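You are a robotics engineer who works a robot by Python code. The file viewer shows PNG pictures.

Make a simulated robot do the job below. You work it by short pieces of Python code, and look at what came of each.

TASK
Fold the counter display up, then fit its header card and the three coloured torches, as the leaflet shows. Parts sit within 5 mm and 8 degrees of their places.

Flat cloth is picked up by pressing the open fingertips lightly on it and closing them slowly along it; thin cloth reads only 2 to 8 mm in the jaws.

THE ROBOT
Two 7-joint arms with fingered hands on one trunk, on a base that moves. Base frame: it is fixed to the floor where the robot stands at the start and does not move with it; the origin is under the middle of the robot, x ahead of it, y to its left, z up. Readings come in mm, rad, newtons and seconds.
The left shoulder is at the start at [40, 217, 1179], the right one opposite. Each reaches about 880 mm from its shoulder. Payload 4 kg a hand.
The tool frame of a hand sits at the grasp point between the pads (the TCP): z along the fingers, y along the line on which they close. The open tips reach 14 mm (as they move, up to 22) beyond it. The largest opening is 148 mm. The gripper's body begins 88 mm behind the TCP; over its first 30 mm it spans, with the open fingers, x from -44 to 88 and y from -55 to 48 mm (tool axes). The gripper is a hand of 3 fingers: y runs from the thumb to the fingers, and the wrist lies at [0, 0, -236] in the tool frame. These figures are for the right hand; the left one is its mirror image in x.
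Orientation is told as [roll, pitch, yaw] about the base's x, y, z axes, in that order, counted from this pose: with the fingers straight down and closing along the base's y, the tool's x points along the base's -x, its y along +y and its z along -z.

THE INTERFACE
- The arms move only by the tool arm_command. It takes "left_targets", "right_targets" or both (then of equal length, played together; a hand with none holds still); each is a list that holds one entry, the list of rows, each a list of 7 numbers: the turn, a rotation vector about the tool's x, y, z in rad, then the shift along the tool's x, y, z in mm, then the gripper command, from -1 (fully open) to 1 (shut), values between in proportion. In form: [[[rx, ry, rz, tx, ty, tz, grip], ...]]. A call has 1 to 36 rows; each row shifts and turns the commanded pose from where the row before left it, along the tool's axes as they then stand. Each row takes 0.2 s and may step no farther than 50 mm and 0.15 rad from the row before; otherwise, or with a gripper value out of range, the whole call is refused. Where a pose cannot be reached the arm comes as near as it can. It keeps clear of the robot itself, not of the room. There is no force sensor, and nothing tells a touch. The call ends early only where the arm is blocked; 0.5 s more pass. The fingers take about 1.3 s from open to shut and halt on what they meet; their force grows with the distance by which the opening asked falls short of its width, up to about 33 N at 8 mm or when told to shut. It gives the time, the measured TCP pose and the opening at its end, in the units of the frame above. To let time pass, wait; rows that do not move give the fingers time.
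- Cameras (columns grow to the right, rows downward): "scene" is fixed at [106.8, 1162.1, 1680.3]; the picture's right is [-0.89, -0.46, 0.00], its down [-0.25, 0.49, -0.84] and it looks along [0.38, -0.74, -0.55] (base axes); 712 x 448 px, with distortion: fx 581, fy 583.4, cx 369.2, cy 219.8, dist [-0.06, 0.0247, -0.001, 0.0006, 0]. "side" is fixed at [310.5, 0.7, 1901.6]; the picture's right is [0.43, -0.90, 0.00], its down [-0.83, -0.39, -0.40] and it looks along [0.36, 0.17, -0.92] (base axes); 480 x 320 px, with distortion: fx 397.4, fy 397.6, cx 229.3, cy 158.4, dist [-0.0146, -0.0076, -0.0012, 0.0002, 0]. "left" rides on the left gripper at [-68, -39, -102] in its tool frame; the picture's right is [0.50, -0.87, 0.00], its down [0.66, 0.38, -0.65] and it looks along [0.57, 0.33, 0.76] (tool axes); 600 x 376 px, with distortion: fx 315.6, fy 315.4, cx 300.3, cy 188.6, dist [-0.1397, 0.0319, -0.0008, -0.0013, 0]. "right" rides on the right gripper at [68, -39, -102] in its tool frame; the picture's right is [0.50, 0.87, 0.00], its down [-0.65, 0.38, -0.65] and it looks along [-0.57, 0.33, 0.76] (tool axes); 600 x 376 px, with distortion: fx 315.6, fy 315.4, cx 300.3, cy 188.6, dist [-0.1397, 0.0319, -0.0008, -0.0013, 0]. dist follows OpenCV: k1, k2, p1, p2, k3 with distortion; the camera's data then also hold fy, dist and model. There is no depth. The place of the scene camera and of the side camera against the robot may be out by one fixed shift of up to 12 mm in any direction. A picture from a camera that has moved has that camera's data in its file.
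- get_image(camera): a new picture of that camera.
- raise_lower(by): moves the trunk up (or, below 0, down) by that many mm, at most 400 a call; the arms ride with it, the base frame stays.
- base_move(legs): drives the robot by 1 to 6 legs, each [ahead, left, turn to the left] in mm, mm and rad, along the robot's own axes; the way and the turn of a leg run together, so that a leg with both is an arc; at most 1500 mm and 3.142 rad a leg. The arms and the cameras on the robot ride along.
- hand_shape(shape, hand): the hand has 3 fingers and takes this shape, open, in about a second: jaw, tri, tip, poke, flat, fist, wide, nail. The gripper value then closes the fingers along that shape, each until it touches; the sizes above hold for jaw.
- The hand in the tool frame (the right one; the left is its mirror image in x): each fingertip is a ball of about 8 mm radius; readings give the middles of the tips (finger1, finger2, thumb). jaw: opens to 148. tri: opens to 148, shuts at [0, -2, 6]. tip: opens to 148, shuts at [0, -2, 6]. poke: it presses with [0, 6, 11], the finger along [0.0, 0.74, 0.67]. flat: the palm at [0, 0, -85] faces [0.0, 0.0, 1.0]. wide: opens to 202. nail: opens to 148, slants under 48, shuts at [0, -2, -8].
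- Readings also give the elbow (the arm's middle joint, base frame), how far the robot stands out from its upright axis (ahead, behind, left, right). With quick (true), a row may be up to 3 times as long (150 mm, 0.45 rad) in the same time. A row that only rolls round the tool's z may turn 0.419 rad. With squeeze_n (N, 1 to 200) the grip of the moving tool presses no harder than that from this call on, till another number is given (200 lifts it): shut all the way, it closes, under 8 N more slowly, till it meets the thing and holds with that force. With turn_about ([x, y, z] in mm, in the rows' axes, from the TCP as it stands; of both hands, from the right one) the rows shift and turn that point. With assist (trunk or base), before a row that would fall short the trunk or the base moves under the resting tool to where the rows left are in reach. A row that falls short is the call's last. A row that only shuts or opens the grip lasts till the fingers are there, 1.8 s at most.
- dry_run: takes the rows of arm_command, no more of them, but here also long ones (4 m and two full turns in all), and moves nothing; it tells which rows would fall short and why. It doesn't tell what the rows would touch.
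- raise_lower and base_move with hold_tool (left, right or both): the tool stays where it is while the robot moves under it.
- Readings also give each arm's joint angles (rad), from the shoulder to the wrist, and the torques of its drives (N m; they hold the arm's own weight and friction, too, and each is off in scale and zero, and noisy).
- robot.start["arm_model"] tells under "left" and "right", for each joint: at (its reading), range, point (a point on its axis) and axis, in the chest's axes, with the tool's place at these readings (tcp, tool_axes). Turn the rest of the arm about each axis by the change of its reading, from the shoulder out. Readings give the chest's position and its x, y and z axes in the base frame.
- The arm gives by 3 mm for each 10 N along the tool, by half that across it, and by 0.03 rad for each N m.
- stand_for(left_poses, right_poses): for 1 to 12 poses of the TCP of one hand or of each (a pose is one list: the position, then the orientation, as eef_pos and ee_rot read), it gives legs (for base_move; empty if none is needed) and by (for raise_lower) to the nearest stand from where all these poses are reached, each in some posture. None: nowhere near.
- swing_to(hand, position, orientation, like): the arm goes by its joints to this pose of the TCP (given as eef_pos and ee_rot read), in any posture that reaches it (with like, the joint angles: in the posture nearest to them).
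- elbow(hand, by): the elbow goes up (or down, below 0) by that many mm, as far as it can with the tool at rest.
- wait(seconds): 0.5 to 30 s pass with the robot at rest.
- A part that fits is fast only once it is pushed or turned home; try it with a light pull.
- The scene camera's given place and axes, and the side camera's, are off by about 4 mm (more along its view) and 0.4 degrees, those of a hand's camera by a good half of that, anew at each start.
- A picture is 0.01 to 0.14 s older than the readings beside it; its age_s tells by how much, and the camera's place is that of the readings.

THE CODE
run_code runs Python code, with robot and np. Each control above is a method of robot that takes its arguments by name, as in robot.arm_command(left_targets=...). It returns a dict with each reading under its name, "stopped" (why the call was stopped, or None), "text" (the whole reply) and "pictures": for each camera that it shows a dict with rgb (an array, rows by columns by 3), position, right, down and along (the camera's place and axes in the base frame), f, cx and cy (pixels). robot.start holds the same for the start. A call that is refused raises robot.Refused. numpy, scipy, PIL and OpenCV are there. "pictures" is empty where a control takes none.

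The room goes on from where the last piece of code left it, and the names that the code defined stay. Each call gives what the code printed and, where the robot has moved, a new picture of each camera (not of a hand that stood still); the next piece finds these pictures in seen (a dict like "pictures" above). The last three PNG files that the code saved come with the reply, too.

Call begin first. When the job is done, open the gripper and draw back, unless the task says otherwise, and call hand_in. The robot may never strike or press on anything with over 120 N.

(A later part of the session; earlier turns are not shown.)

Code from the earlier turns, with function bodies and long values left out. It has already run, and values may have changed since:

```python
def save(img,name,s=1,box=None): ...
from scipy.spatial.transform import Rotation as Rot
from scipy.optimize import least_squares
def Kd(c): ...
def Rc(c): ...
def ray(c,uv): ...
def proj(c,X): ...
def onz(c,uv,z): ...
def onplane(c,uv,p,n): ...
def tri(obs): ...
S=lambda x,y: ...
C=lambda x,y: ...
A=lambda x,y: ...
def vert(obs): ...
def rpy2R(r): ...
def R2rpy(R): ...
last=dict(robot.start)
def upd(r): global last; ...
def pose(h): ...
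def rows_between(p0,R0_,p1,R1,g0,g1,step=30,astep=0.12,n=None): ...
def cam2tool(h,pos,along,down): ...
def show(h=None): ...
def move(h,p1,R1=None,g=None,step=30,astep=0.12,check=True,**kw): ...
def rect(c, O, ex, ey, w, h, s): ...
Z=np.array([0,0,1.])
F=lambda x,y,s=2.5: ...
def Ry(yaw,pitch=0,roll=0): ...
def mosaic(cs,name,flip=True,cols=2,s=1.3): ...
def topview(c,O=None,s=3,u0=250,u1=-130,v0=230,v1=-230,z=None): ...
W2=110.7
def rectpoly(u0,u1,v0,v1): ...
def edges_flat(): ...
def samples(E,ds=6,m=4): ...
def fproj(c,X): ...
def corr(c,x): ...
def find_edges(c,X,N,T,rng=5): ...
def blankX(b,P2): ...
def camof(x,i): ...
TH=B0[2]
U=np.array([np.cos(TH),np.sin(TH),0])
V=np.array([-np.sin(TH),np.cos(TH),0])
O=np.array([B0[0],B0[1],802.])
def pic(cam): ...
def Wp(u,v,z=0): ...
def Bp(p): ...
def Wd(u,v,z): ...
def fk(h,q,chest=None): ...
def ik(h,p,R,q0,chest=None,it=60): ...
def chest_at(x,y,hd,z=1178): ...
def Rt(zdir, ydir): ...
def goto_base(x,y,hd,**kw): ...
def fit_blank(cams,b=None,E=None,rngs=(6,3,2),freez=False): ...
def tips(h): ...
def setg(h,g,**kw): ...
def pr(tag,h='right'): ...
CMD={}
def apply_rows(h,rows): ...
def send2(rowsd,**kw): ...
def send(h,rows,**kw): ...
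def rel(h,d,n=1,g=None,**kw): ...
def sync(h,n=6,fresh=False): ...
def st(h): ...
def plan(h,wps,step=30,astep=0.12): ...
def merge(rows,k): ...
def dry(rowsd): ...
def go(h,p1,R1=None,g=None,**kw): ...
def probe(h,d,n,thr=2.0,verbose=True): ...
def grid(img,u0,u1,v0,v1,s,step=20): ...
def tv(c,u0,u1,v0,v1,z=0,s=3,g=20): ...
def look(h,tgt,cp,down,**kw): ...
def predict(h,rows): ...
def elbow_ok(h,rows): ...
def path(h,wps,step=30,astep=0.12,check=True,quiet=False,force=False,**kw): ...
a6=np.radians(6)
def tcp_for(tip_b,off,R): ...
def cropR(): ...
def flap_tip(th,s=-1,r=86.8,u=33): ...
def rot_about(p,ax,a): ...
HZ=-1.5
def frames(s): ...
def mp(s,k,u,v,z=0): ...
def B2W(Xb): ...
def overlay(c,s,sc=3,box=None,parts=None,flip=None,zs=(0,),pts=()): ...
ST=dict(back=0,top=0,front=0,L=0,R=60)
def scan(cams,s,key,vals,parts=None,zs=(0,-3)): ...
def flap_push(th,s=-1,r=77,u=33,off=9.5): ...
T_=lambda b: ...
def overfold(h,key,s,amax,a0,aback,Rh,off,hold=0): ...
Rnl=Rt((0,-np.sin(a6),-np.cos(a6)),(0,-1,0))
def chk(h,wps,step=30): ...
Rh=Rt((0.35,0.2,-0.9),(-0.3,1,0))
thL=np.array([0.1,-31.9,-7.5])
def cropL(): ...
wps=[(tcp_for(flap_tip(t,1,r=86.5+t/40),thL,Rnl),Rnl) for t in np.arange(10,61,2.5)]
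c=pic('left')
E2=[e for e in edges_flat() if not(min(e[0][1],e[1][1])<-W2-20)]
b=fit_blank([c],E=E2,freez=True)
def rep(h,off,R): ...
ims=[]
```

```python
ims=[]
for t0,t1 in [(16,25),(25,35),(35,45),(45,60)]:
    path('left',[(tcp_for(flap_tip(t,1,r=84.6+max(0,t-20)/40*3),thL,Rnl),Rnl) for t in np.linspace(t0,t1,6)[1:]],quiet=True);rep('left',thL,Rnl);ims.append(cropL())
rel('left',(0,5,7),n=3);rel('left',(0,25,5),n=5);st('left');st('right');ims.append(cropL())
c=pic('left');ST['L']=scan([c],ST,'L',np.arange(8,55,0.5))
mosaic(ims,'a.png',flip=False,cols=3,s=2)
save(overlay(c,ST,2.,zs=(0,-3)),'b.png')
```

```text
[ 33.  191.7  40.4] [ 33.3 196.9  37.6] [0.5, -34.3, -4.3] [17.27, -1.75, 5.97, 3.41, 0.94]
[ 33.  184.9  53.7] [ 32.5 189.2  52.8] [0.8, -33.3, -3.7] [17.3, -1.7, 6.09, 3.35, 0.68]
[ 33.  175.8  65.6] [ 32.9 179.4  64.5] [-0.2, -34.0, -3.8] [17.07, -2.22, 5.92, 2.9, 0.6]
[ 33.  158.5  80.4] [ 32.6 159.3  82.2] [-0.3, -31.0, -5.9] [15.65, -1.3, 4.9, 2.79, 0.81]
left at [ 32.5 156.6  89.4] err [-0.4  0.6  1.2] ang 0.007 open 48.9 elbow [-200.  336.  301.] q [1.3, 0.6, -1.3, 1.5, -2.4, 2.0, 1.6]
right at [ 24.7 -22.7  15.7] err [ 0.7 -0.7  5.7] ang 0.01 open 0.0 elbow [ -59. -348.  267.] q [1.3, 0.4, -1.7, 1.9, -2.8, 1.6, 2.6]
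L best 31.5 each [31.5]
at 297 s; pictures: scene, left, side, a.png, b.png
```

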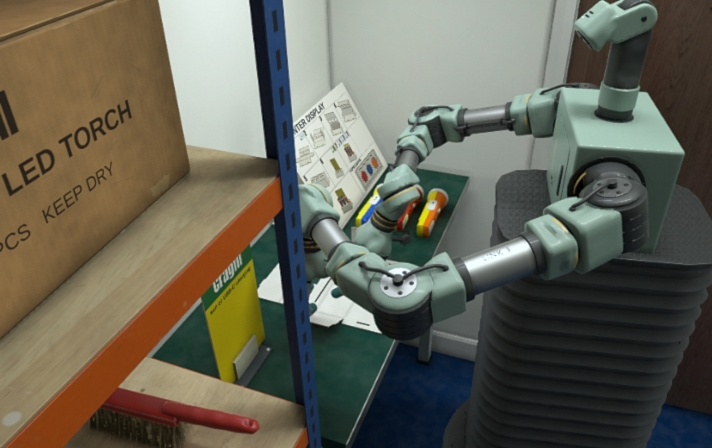

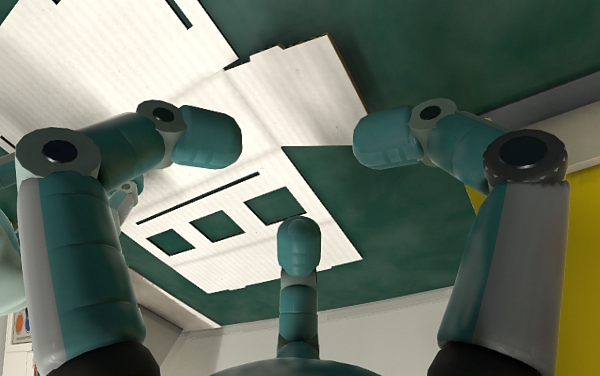

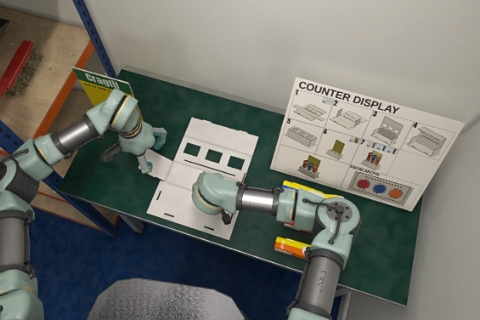

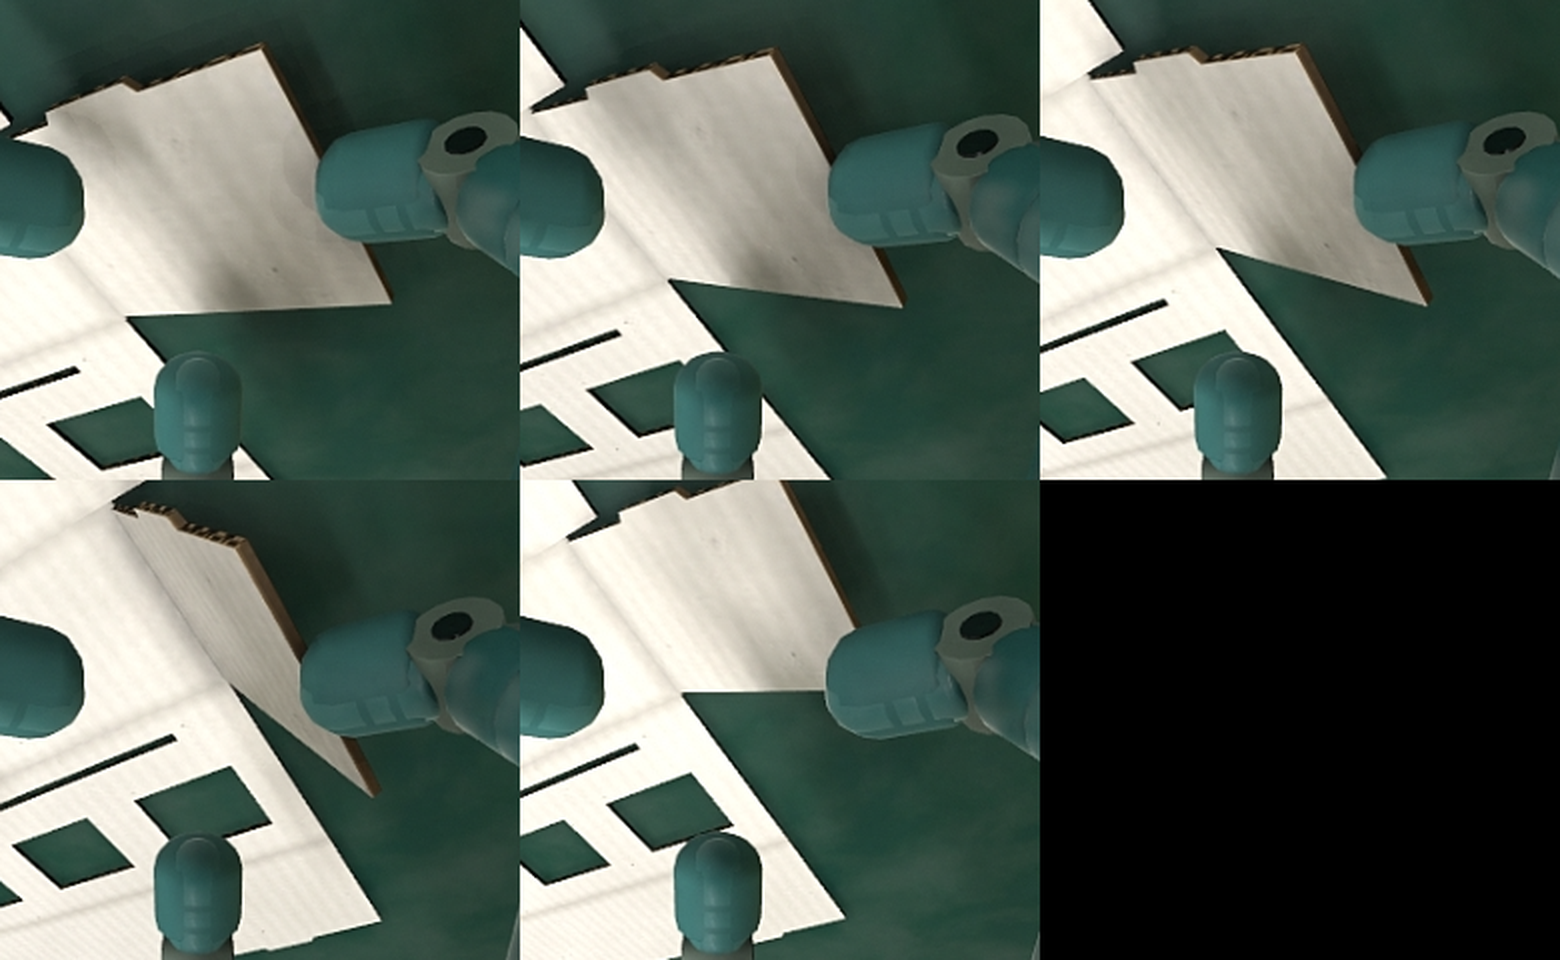

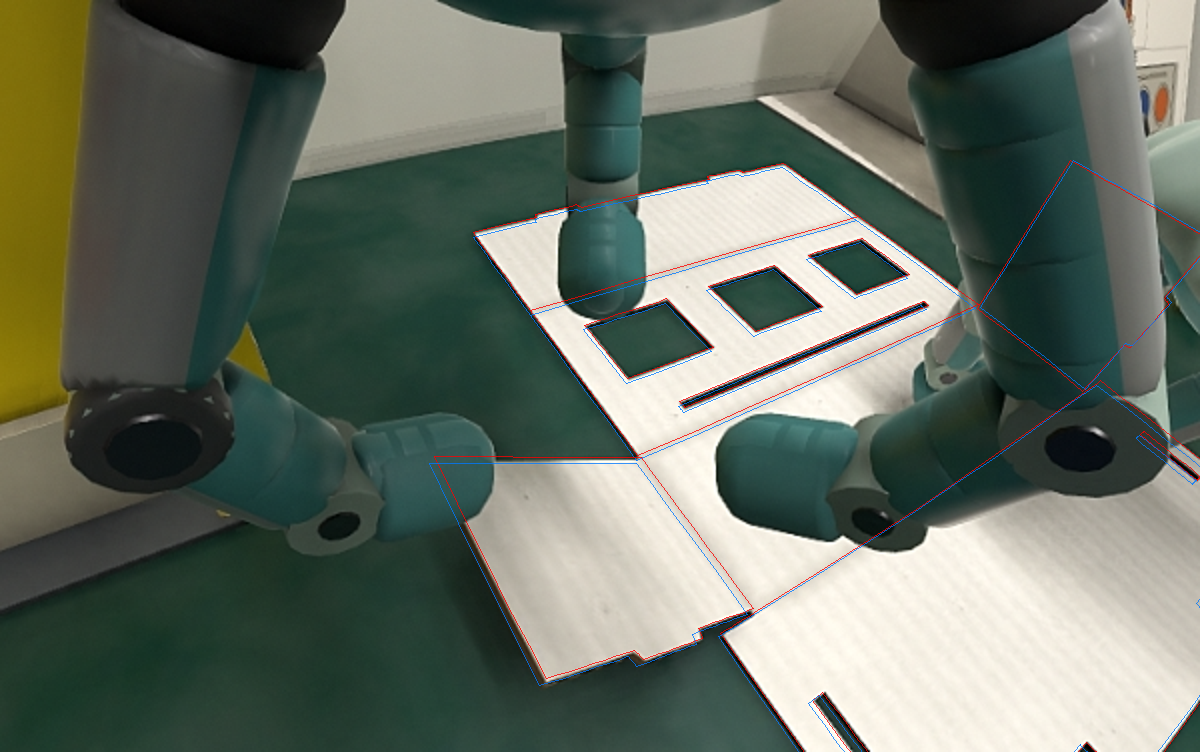

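```python
TL=lambda b:(tcp_for(b,thL,Rnl),Rnl)
path('left',[TL((33,202,72)),TL((33,200,34)),TL((33,190,29)),TL(flap_push(30,1))],step=12)
path('left',[TL(flap_push(t,1)) for t in np.arange(34,71,4)])
rel('right',(0,0,16),n=3);go('right',Wp(-48,-35,24),Rh,step=20);go('right',Wp(-48,-35,11),Rh,step=3);print(last['right_joint torques'])
path('left',[TL(flap_push(72,1))]);setg('left',0.5);setg('left',0.5);print(last['left_fingertips'])
thL=np.array([0.,-26.3,-8.2])
overfold('left','L',1,110,72,62,Rnl,thL)
```

```text
left at [ 31.8 149.3  25.7] err [-1.1 -0.3  1.1] ang 0.007 open 48.9 elbow [-203.  326.  259.] q [1.2, 0.5, -1.3, 1.4, -2.4, 1.9, 1.7]
left at [ 33.5 115.3  63.3] err [ 0.6  1.8 -0.2] ang 0.007 open 48.8 elbow [-189.  310.  284.] q [1.3, 0.5, -1.3, 1.5, -2.4, 1.9, 1.7]
right at [-48.4 -37.8  25.3] err [-0.4 -2.8  1.3] ang 0.011 open 0.0 elbow [ -56. -349.  282.] q [1.3, 0.4, -1.8, 2.1, -2.9, 1.7, 2.8]
right at [-48.4 -35.9  15.5] err [-0.4 -0.9  4.5] ang 0.012 open 0.0 elbow [ -49. -349.  287.] q [1.3, 0.4, -1.8, 2.1, -2.9, 1.7, 2.8]
[11.51, -0.86, 2.3, 0.58, 0.6, -0.18, 0.1]
left at [ 33.3 112.8  65.6] err [0.4 1.8 0.9] ang 0.007 open 48.8 elbow [-188.  312.  282.] q [1.3, 0.5, -1.3, 1.5, -2.4, 1.9, 1.7]
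[[-22.4, 13.0, -8.3], [22.9, 12.9, -8.6], [0.0, -26.0, -8.1]]
L best 108.2 each [108.2]
L best 70.5 each [70.5]
at 313 s; pictures: scene, right, left, side, a.png
```

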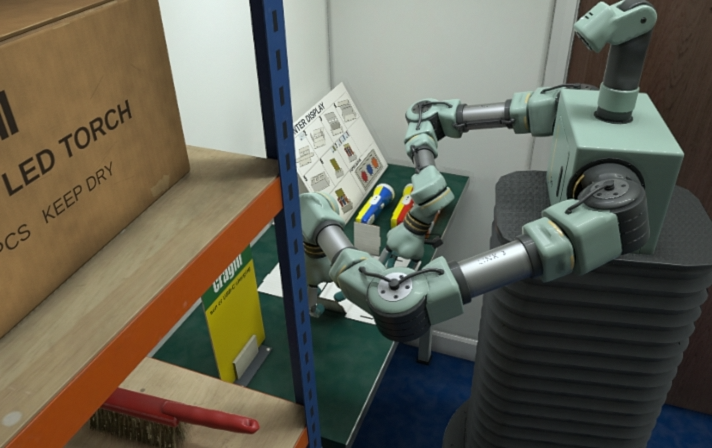

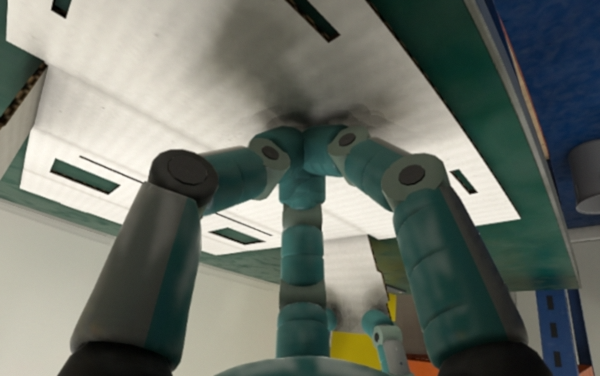

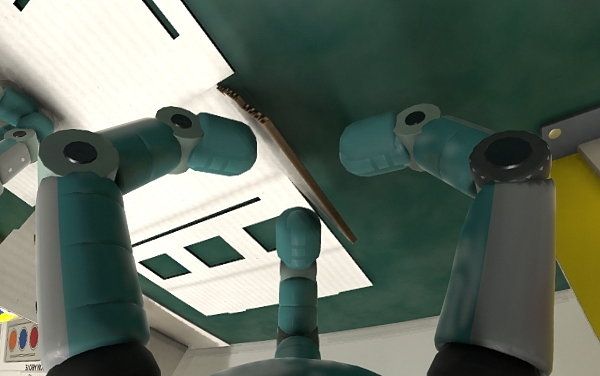

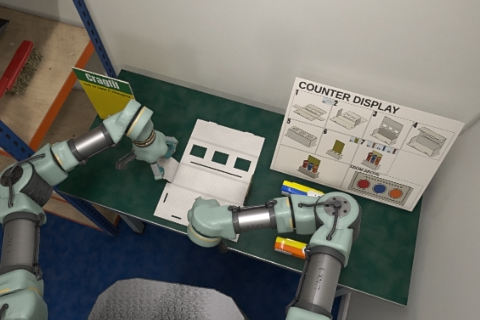

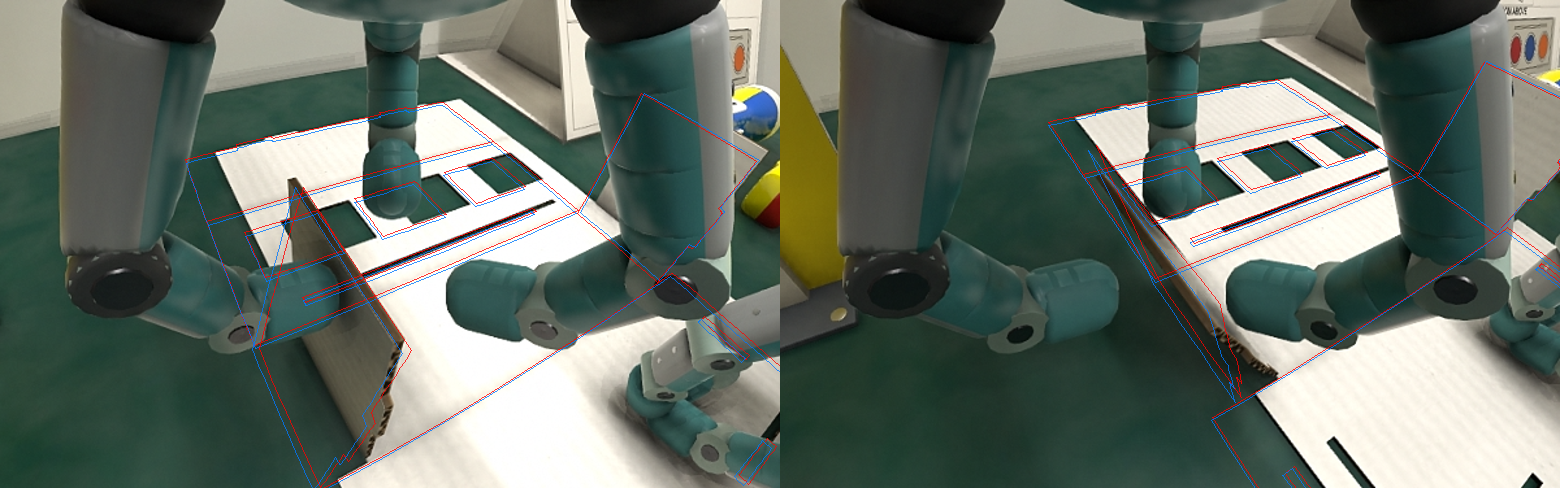

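```python
O0,U0,V0,TH0=O.copy(),U.copy(),V.copy(),TH
def Tp(p): return (np.array(p,float)-O0)@np.array([U0,V0,Z]).T
def Tw(u,v,z=0): return O0+U0*u+V0*v+Z*z
def predict(h,rows):
    p,R=CMD[h];q=np.array(last[h+'_joint angles']);out=[]
    for r in merge(rows,2):
        p=p+R@np.array(r[3:6]);R=R@Rot.from_rotvec(r[:3]).as_matrix()
        q,e,pts=ik(h,p,R,q);out.append((Tp(pts[3]),Tp(pts[5]),q))
    return out
def elbow_ok(h,rows):
    o=predict(h,rows);E=np.array([a[0] for a in o]);e0=Tp(last[h+'_elbow'])
    if h=='right':
        m=E[:,1].min()
        if m<-535 and m<e0[1]-3: print('right elbow would go to',E[E[:,1].argmin()]);return False
    else:
        d=np.where(E[:,0]>-88,444-E[:,1],np.hypot(E[:,0]+88,np.maximum(444-E[:,1],0)))
        d0=444-e0[1] if e0[0]>-88 else np.hypot(e0[0]+88,max(444-e0[1],0))
        if d.min()<135 and d.min()<d0-3: print('left elbow would go to',E[d.argmin()]);return False
    return True
def setframe(b):
    global O,U,V,TH
    TH=b[2];U=np.array([np.cos(TH),np.sin(TH),0]);V=np.array([-np.sin(TH),np.cos(TH),0]);O=np.array([b[0],b[1],802.])
    print('frame: table coords',Tp(O).round(1),'yaw',round(np.degrees(TH-TH0),2))
E2=[e for e in edges_flat() if max(abs(e[0][1]),abs(e[1][1]))<W2+20]
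cl,cd,cS=pic('left'),pic('side'),pic('scene')
b=np.array([*Tw(0,-17)[:2],TH0,802,0])
b=fit_blank([cd],b,E2,rngs=(5,3,2));b1=fit_blank([cl],b,E2,rngs=(8,4,2));b2=fit_blank([cS],b,E2,rngs=(4,2))
b=fit_blank([cl,cd,cS],b,E2,rngs=(4,2));setframe(b)
ST['L']=scan([cl],ST,'L',np.arange(45,80,0.5))
save(overlay(cl,ST,2.,zs=(0,-3)),'a.png');save(overlay(cd,ST,6,(120,100,300,260)),'b.png')
```

```text
blank [619.93 218.11] 7.32 802.0 n 189 med 0.04
blank [619.26 217.92] 7.31 802.0 n 130 med 0.19
blank [619.32 217.22] 7.37 802.0 n 36 med 0.05
blank [619.43 217.93] 7.32 802.0 n 356 med 0.14
frame: table coords [  0.4 -20.9   0. ] yaw 0.3
L best 58.5 each [58.5]
at 313 s; pictures: a.png, b.png
```

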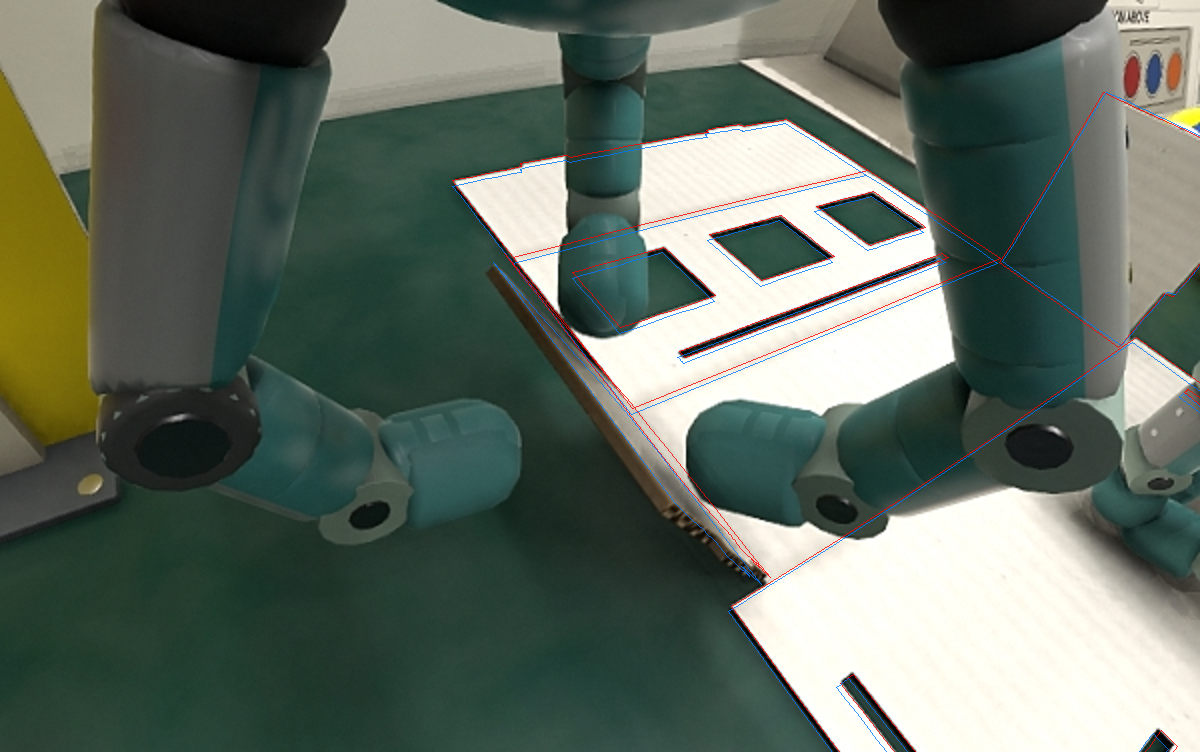

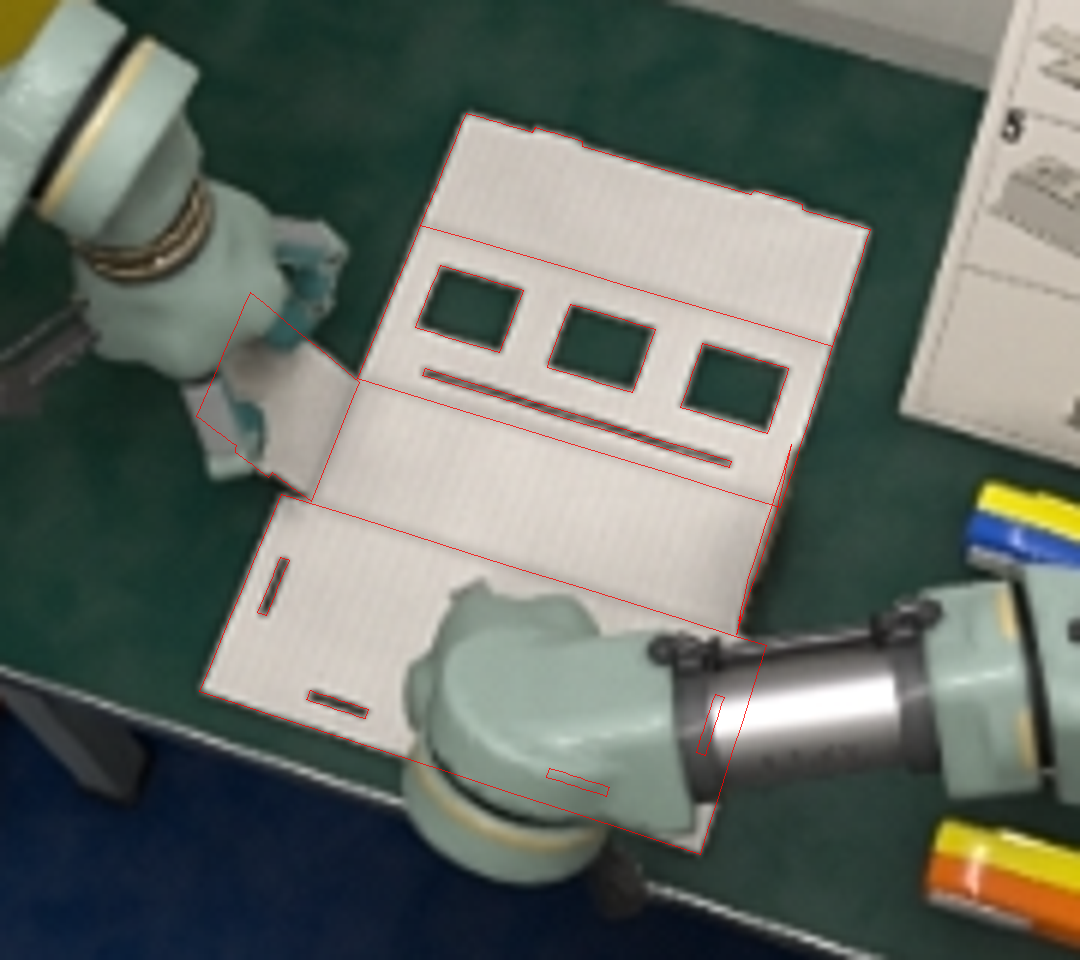

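```python
Rh=Rt((0.15,0.25,-0.95),(-0.3,1,0))
rel('right',(0,0,16),n=3);go('right',Wp(-55,-55,25),Rh,step=20);go('right',Wp(-55,-55,10.5),Rh,step=3);print(last['right_joint torques'])
Rnl=Rt((0,-np.sin(a6),-np.cos(a6)),(0,-1,0))
print(tips('left'))
path('left',[TL(flap_push(52,1))],step=10)
overfold('left','L',1,128,52,80,Rnl,thL)
print(tips('left'))
```

```text
right at [-54.1 -52.8  25.2] err [0.9 2.2 0.2] ang 0.005 open 0.0 elbow [ -67. -393.  288.] q [1.3, 0.5, -1.7, 2.1, -2.5, 1.5, 2.6]
right at [-54.9 -54.2  16.5] err [0.1 0.8 6. ] ang 0.011 open 0.0 elbow [ -70. -389.  282.] q [1.3, 0.5, -1.7, 2.1, -2.6, 1.5, 2.6]
[10.68, 0.35, 2.09, 0.3, 0.52, 0.0, 0.09]
[[ 10.01 135.24  66.96]
 [ 55.3  134.96  67.52]
 [ 33.59 174.41  62.93]]
left at [ 31.  138.5  47.6] err [-2.  -0.  -0.3] ang 0.006 open 36.9 elbow [-194.  335.  270.] q [1.2, 0.5, -1.3, 1.5, -2.4, 1.9, 1.7]
L best 128.8 each [128.8]
L best 84.5 each [84.5]
[[ 11.62  94.82  80.48]
 [ 56.92  94.99  81.04]
 [ 34.81 134.21  76.37]]
at 324 s; pictures: scene, right, left, side, a.png
```

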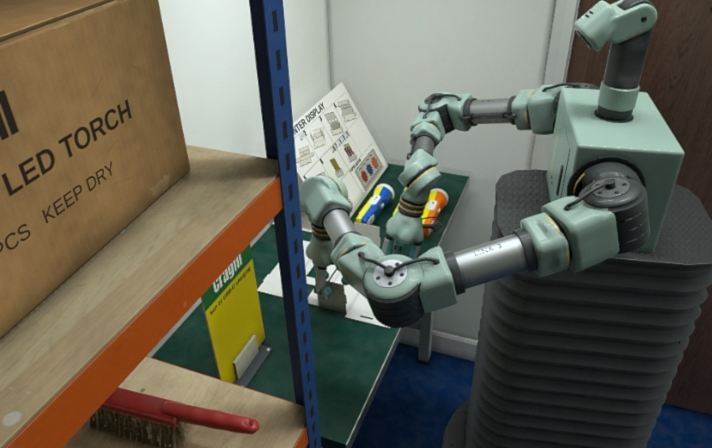

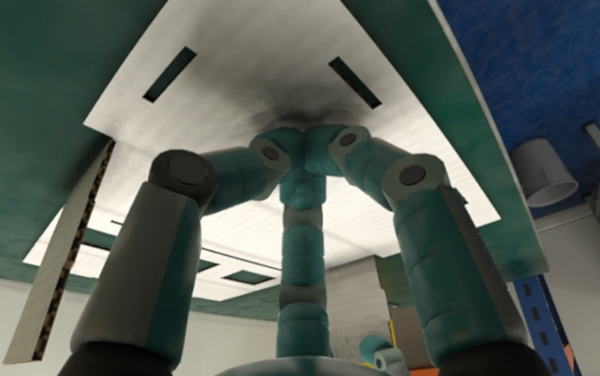

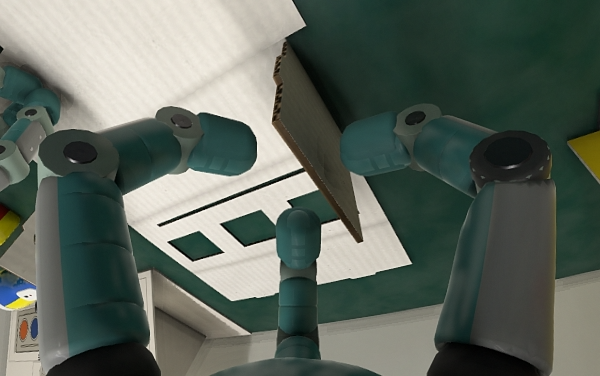

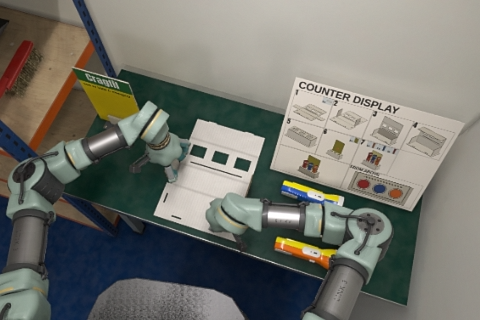

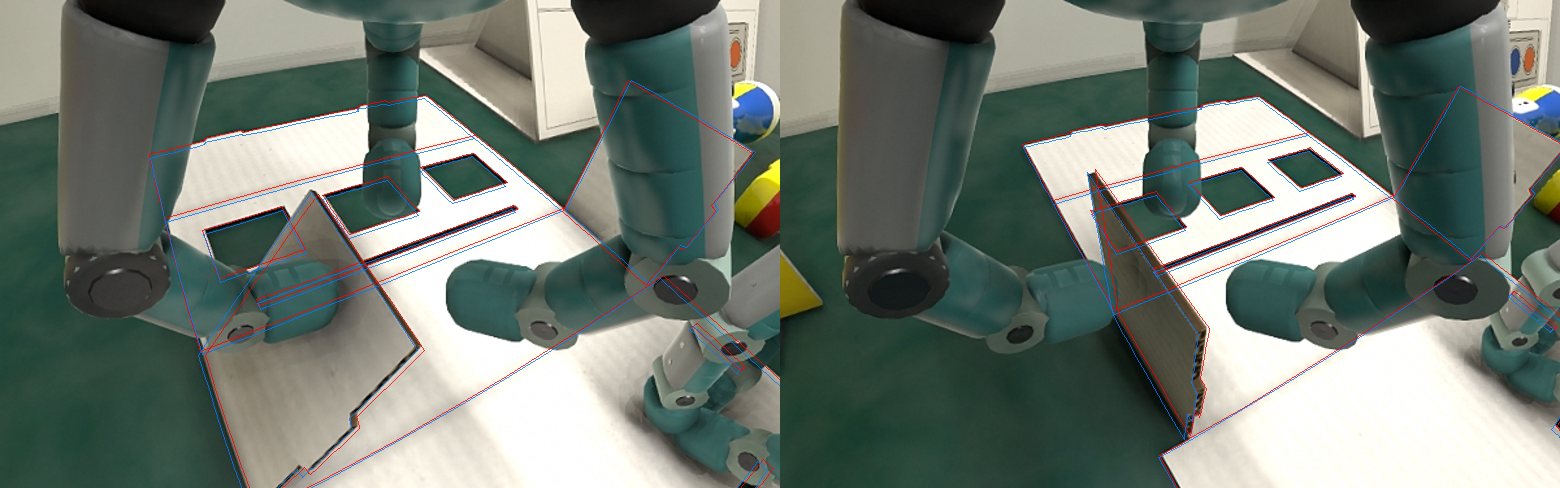

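```python
overfold('left','L',1,133,80,82,Rnl,thL)
rel('left',(0,0,50),n=3);setg('left',-1);upd(robot.hand_shape(shape='jaw',hand='left'))
p1,R1=cam2tool('left',Wp(-95,110.6,215),Wp(10,110.6,25)-Wp(-95,110.6,215),Wd(1,0,0))
print([Bp(p1+R1@np.array(t)).round() for t in last['left_fingertips']])
chk('left',[(p1,R1)])
```

```text
L best 131.8 each [131.8]
L best 91.5 each [91.5]
[array([-79.,  38., 103.]), array([ 40., 110.,  77.]), array([-80., 181., 102.])]
left pred q [ 1.32  0.42 -1.33  1.59 -2.47  2.3   2.23] elbow [-176.  296.  299.] wrist [  9.  90. 331.] dry True
at 333 s; pictures: scene, left, side, a.png
```

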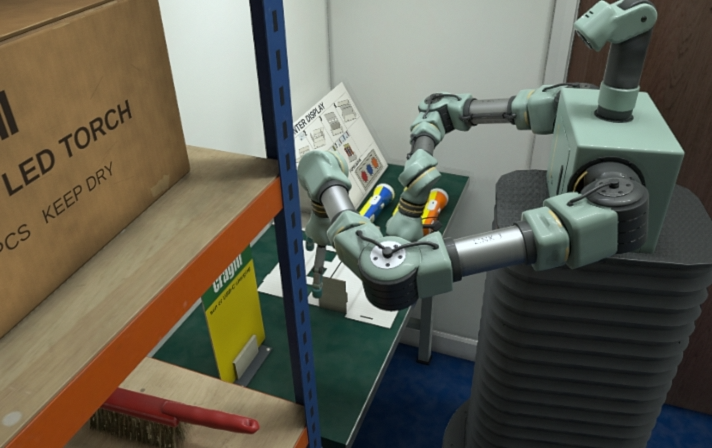

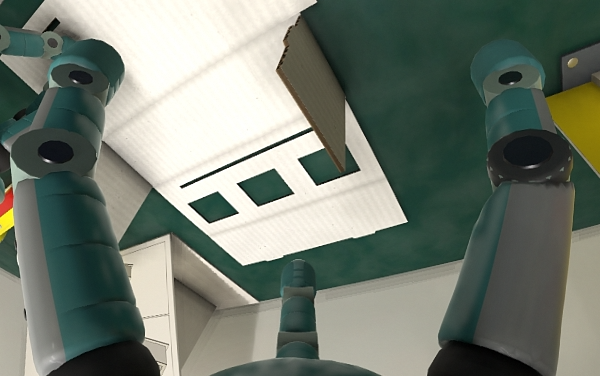

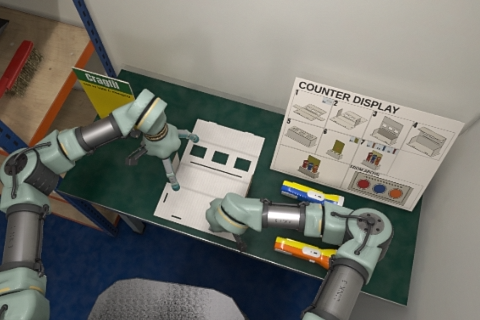

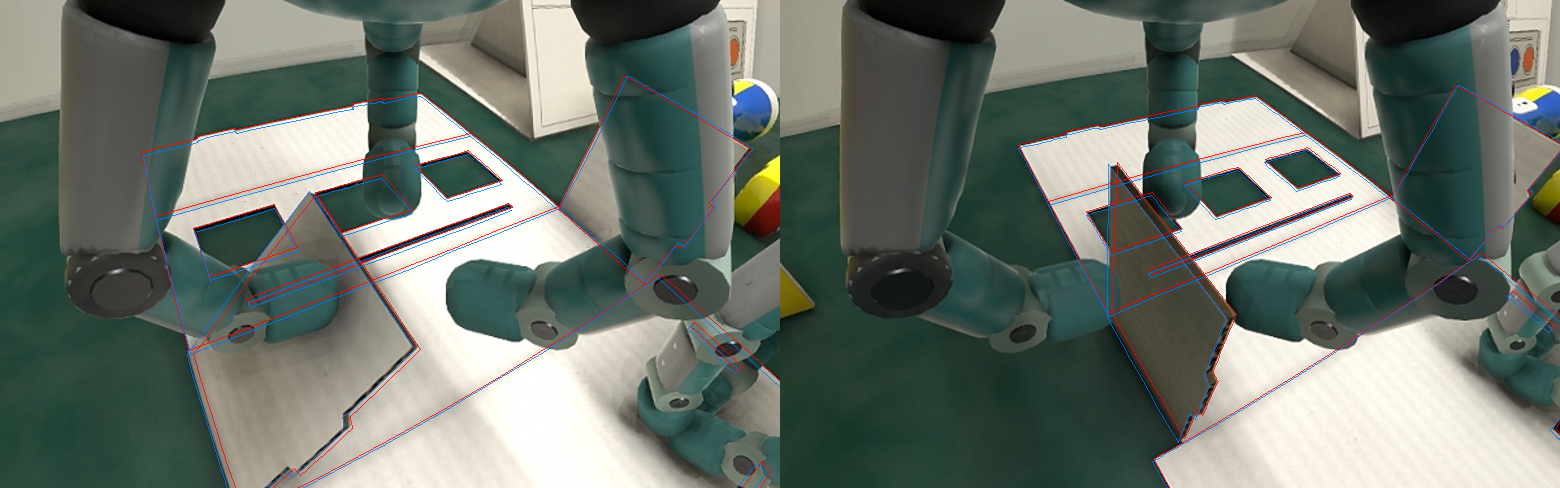

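```python
rel('right',(0,0,20),n=3);go('right',Wp(-70,-90,150),Rh);setg('right',-1)
res_={}
for h,s in(('right',-1),('left',1)):
    cp=Wp(-105,s*110.6,255);p1,R1=cam2tool(h,cp,Wp(10,s*110.6,25)-cp,Wd(1,0,0))
    print([Bp(p1+R1@np.array(t)).round() for t in last[h+'_fingertips']])
    go(h,p1,R1);res_[h]=pic(h)
def refine(c,E=None,rngs=(4,2)):
    sp,sn=samples(E or E2,ds=4);X=B2W(np.c_[sp,np.zeros(len(sp))]);N=np.c_[sn,np.zeros(len(sp))]@np.array([U,V,Z]);T=np.cross(N,Z);y=np.zeros(6)
    for rng in rngs:
        e=find_edges(corr(c,y),X,N,T,rng);idx=np.array([k[0] for k in e]);q=np.array([k[1] for k in e]);n=np.array([k[2] for k in e])
        def res(y):
            r=((fproj(corr(c,y),X[idx])-q)*n).sum(1)/0.5
            return np.r_[np.sign(r)*np.sqrt(np.log1p(r*r)),y/np.array([1.2,1.2,1.2,.004,.004,.004])]
        y=least_squares(res,y,x_scale='jac').x
    print('refine',np.round(y,3).tolist(),len(idx));return corr(c,y)
ims=[]
for h,k in(('left','L'),('right','R')):
    c=refine(res_[h]);res_[h]=c;ST[k]=scan([c],ST,k,np.arange(80,100,0.25))
    ims.append(overlay(c,{**ST,k:90},5,(230,40,370,280),zs=(0,-3)))
mosaic(ims,'a.png',s=1)
```

```text
right at [-70.9 -92.8 149.9] err [-0.9 -2.8 -0.1] ang 0.008 open 0.0 elbow [ -71. -428.  372.] q [1.6, 0.7, -1.5, 2.3, -2.3, 1.7, 2.6]
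[array([-94., -39., 140.]), array([  26., -110.,  110.]), array([ -94., -181.,  141.])]
right at [ -53.4 -110.5  135.8] err [-0.7 -0.4 -0.4] ang 0.006 open 147.5 elbow [ -57. -383.  365.] q [1.5, 0.5, -1.5, 1.8, -2.0, 2.0, 2.9]
[array([-94.,  38., 142.]), array([ 25., 110., 112.]), array([-94., 181., 142.])]
left at [-53.8 112.1 139. ] err [-0.5  1.7  1.1] ang 0.007 open 147.4 elbow [-174.  329.  328.] q [1.4, 0.4, -1.3, 1.7, -2.4, 2.4, 2.3]
refine [2.04, -0.237, -0.339, -0.002, -0.001, -0.002] 220
L best 91.5 each [91.5]
refine [0.441, -2.266, -0.077, -0.002, 0.0, 0.003] 216
R best 87.5 each [87.5]
at 341 s; pictures: scene, right, left, side, a.png
```

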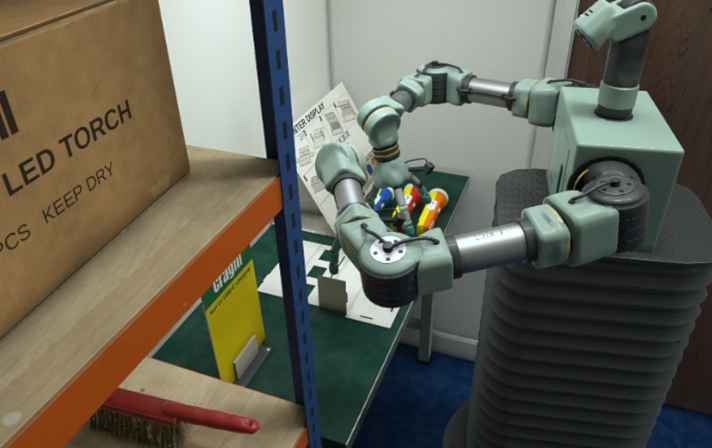

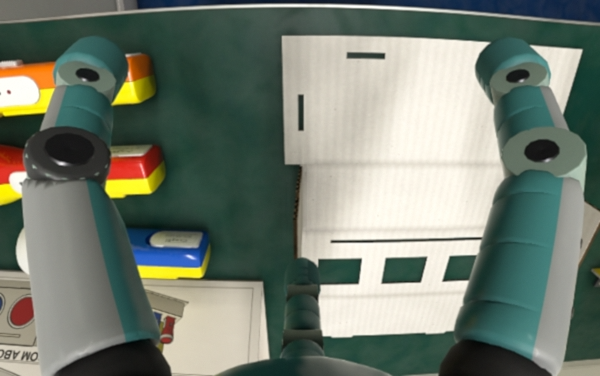

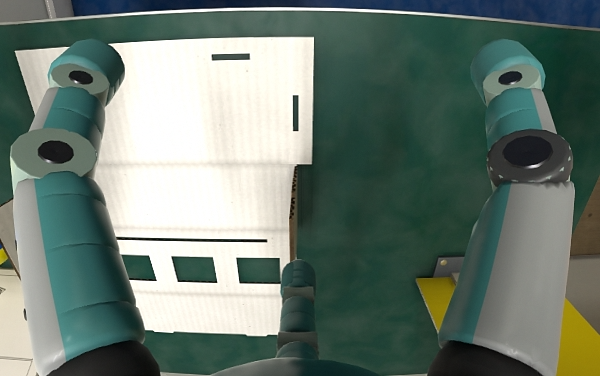

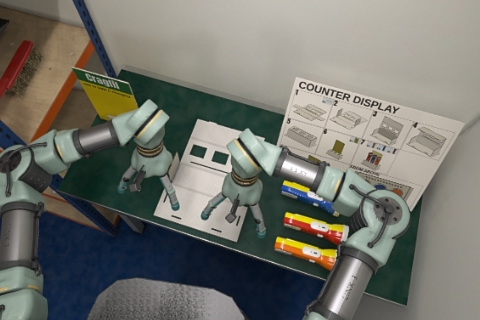

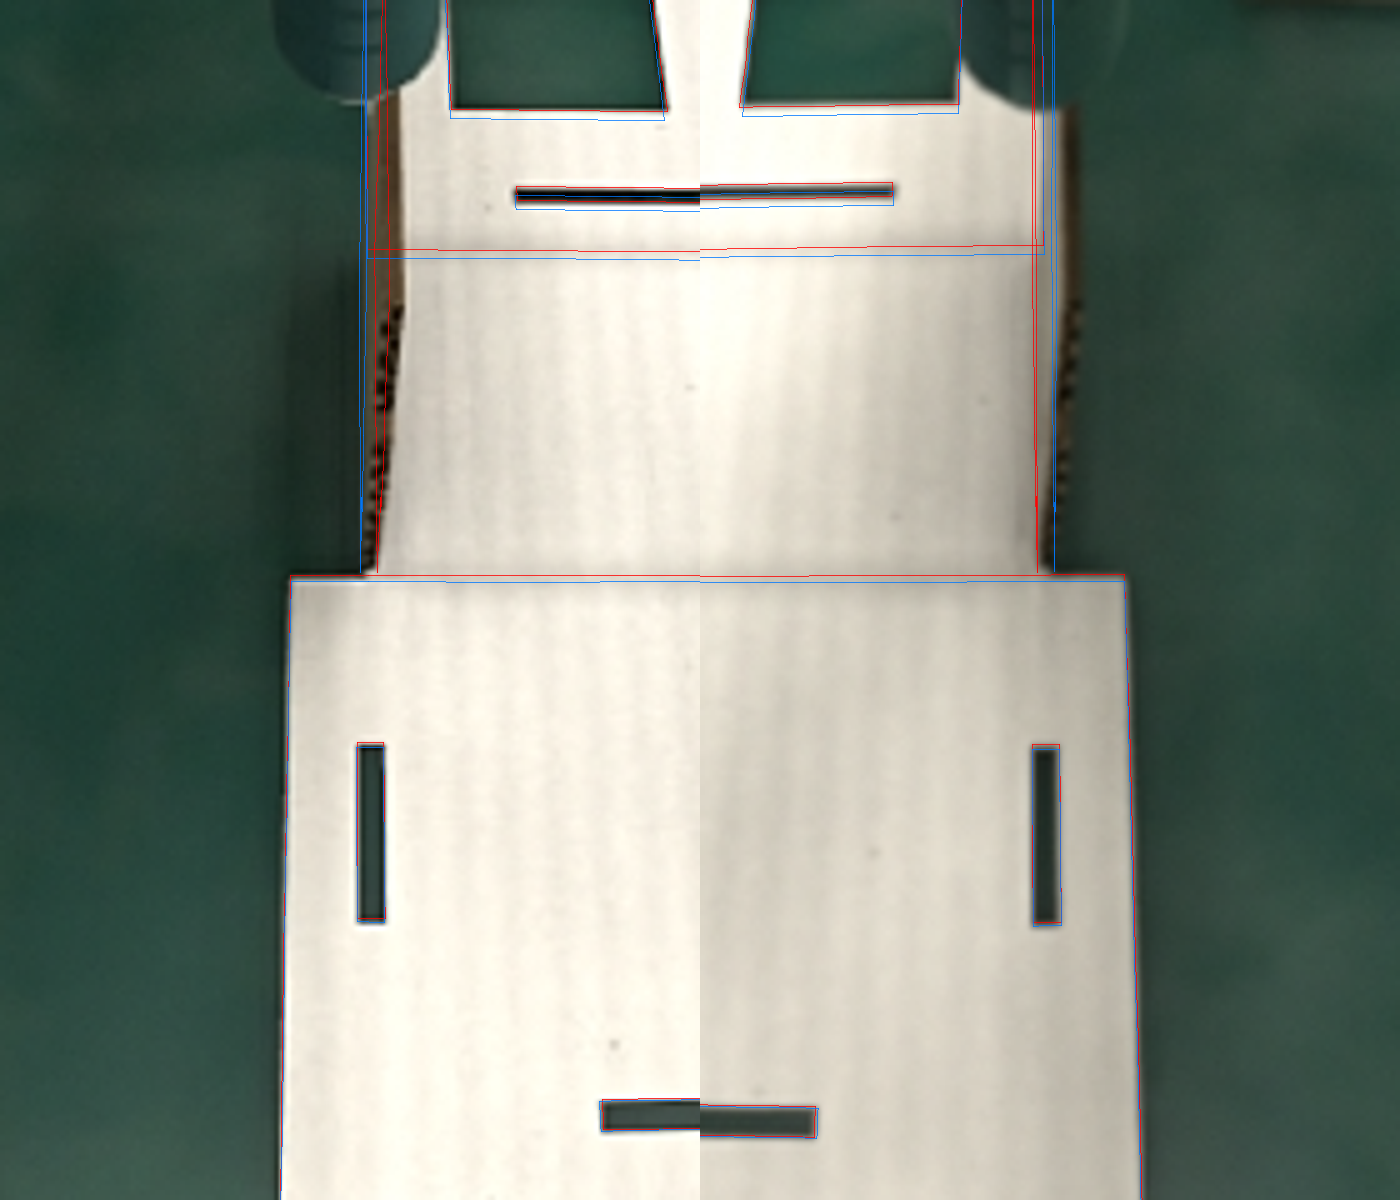

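```python
def Rtilt(fwd,lat,ydir):
    f,l=np.radians(fwd),np.radians(lat)
    return Rt((np.sin(f)*np.cos(l),np.sin(l),-np.cos(f)*np.cos(l)),ydir)
def flap_pt(back,s,a=45,r=70):
    t=np.radians(back);return np.array([a*np.cos(t)-r*np.sin(t),s*110.6,HZ+a*np.sin(t)+r*np.cos(t)])
PIN=np.array([0,-3.2,6.])
def back_wp(back,f0=-25,f1=25,lat=8,dv=0):
    R=Rtilt(f0+(f1-f0)*back/90,lat,(0,1,0));return (tcp_for(flap_pt(back,-1)+np.array([0,dv,0]),PIN,R),R)
p_,R_=back_wp(0)
for f0,f1 in[(-25,25),(-30,15),(-35,10)]:
    p_,R_=back_wp(0,f0,f1)
    print(f0,f1);chk('right',[(p_-R_[:,2]*60,R_),(p_,R_)]);chk('right',[(p_-R_[:,2]*60,R_)]+[back_wp(t,f0,f1) for t in range(0,91,10)])
RhL=Rtilt(22,-12,(0,-1,0))
chk('left',[(Wp(-75,20,120),RhL),(Wp(-60,5,12),RhL)])
```

```text
-25 25
right pred q [ 1.45  0.39 -1.65  1.11 -1.8   1.91  1.85] elbow [ -45. -358.  333.] wrist [ 148. -161.  286.] dry True
right hand would fall short: row 16 (row 16: joint 5, 7 at its end (1 is at the shoulder); short by 9.0 mm and 0.052 rad; another posture of the arm reaches the last pose; with assist the robot looks for a place from which the rows are in reach)
right fingertips at the last pose, as now bent (base frame): [[492.0, 135.0, 822.0], [620.0, 151.0, 882.0], [578.0, 23.0, 836.0]]
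right pred q [ 1.38  0.55 -1.84  2.4  -2.83  1.86  2.97] elbow [ -62. -418.  309.] wrist [-170. -165.  264.] dry False
-30 15
right pred q [ 1.45  0.34 -1.7   0.96 -1.76  2.    1.72] elbow [ -43. -338.  332.] wrist [ 166. -161.  276.] dry True
right pred q [ 1.38  0.59 -1.75  2.3  -2.7   1.71  2.97] elbow [ -66. -432.  313.] wrist [-131. -163.  275.] dry True
-35 10
right pred q [ 1.46  0.26 -1.78  0.78 -1.71  2.11  1.56] elbow [ -42. -312.  331.] wrist [ 184. -161.  265.] dry True
right pred q [ 1.44  0.6  -1.78  2.24 -2.52  1.59  2.97] elbow [ -63. -433.  330.] wrist [-110. -163.  280.] dry True
left pred q [ 1.16  0.46 -1.62  2.1  -2.83  1.57  2.59] elbow [-201.  306.  242.] wrist [-146.   32.  226.] dry True
at 341 s; pictures: scene, side
```

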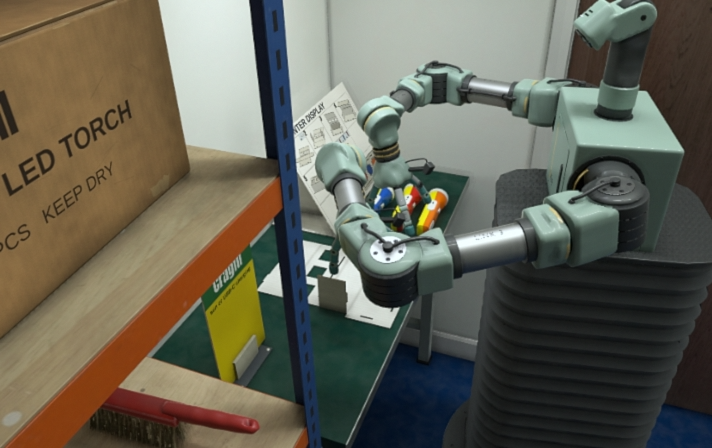

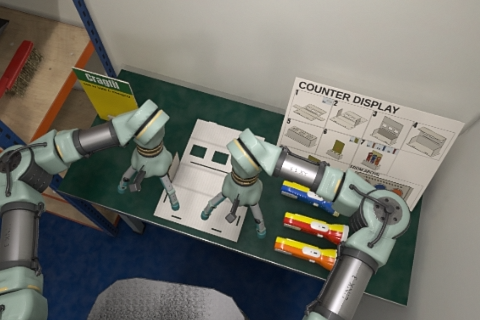

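```python
setg('left',1)
RhL=Rtilt(12,-12,(0.25,-1,0))
go('left',Wp(-70,30,130),RhL)
p_,R_=back_wp(0,-25,8)
setg('right',0.4)
path('right',[(Wp(20,-115,150),Rtilt(-10,8,(0,1,0))),(p_-R_[:,2]*60,R_)])
go('left',Wp(-58,10,24),RhL,step=20);go('left',Wp(-58,10,8.5),RhL,step=3);print(last['left_joint torques'])
go('right',p_+V*-1.5,R_,step=12);print(tips('right'))
c=pic('right');save(overlay(c,ST,2.2,zs=(0,)),'a.png')
```

```text
left at [-69.9  29.5 130.7] err [ 0.1 -0.5  0.7] ang 0.004 open 0.0 elbow [-194.  329.  266.] q [1.2, 0.5, -1.2, 2.2, -2.6, 2.1, 2.5]
right at [  73.  -118.4  130.6] err [ 0.2 -1.8  2.5] ang 0.008 open 44.0 elbow [ -48. -336.  368.] q [1.6, 0.4, -1.7, 1.0, -1.8, 2.0, 1.7]
left at [-58.9  10.1  23.7] err [-0.9  0.1 -0.3] ang 0.003 open 0.0 elbow [-215.  310.  201.] q [1.0, 0.4, -1.3, 2.0, -2.8, 1.9, 2.5]
left at [-57.8  10.2  16. ] err [0.2 0.2 7.5] ang 0.007 open 0.0 elbow [-221.  312.  195.] q [1.0, 0.4, -1.3, 2.0, -2.8, 1.9, 2.5]
[10.59, 2.21, 2.81, 0.92, -0.06, 0.16, -0.05]
right at [  48.2 -107.6   76.1] err [0.5 2.1 1.8] ang 0.008 open 44.0 elbow [ -48. -344.  337.] q [1.4, 0.4, -1.6, 1.1, -1.8, 1.9, 1.9]
[[  22.33  -91.85   83.54]
 [  69.78  -92.08   61.31]
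 [  44.72 -136.85   67.07]]
at 358 s; pictures: scene, right, left, side, a.png
```

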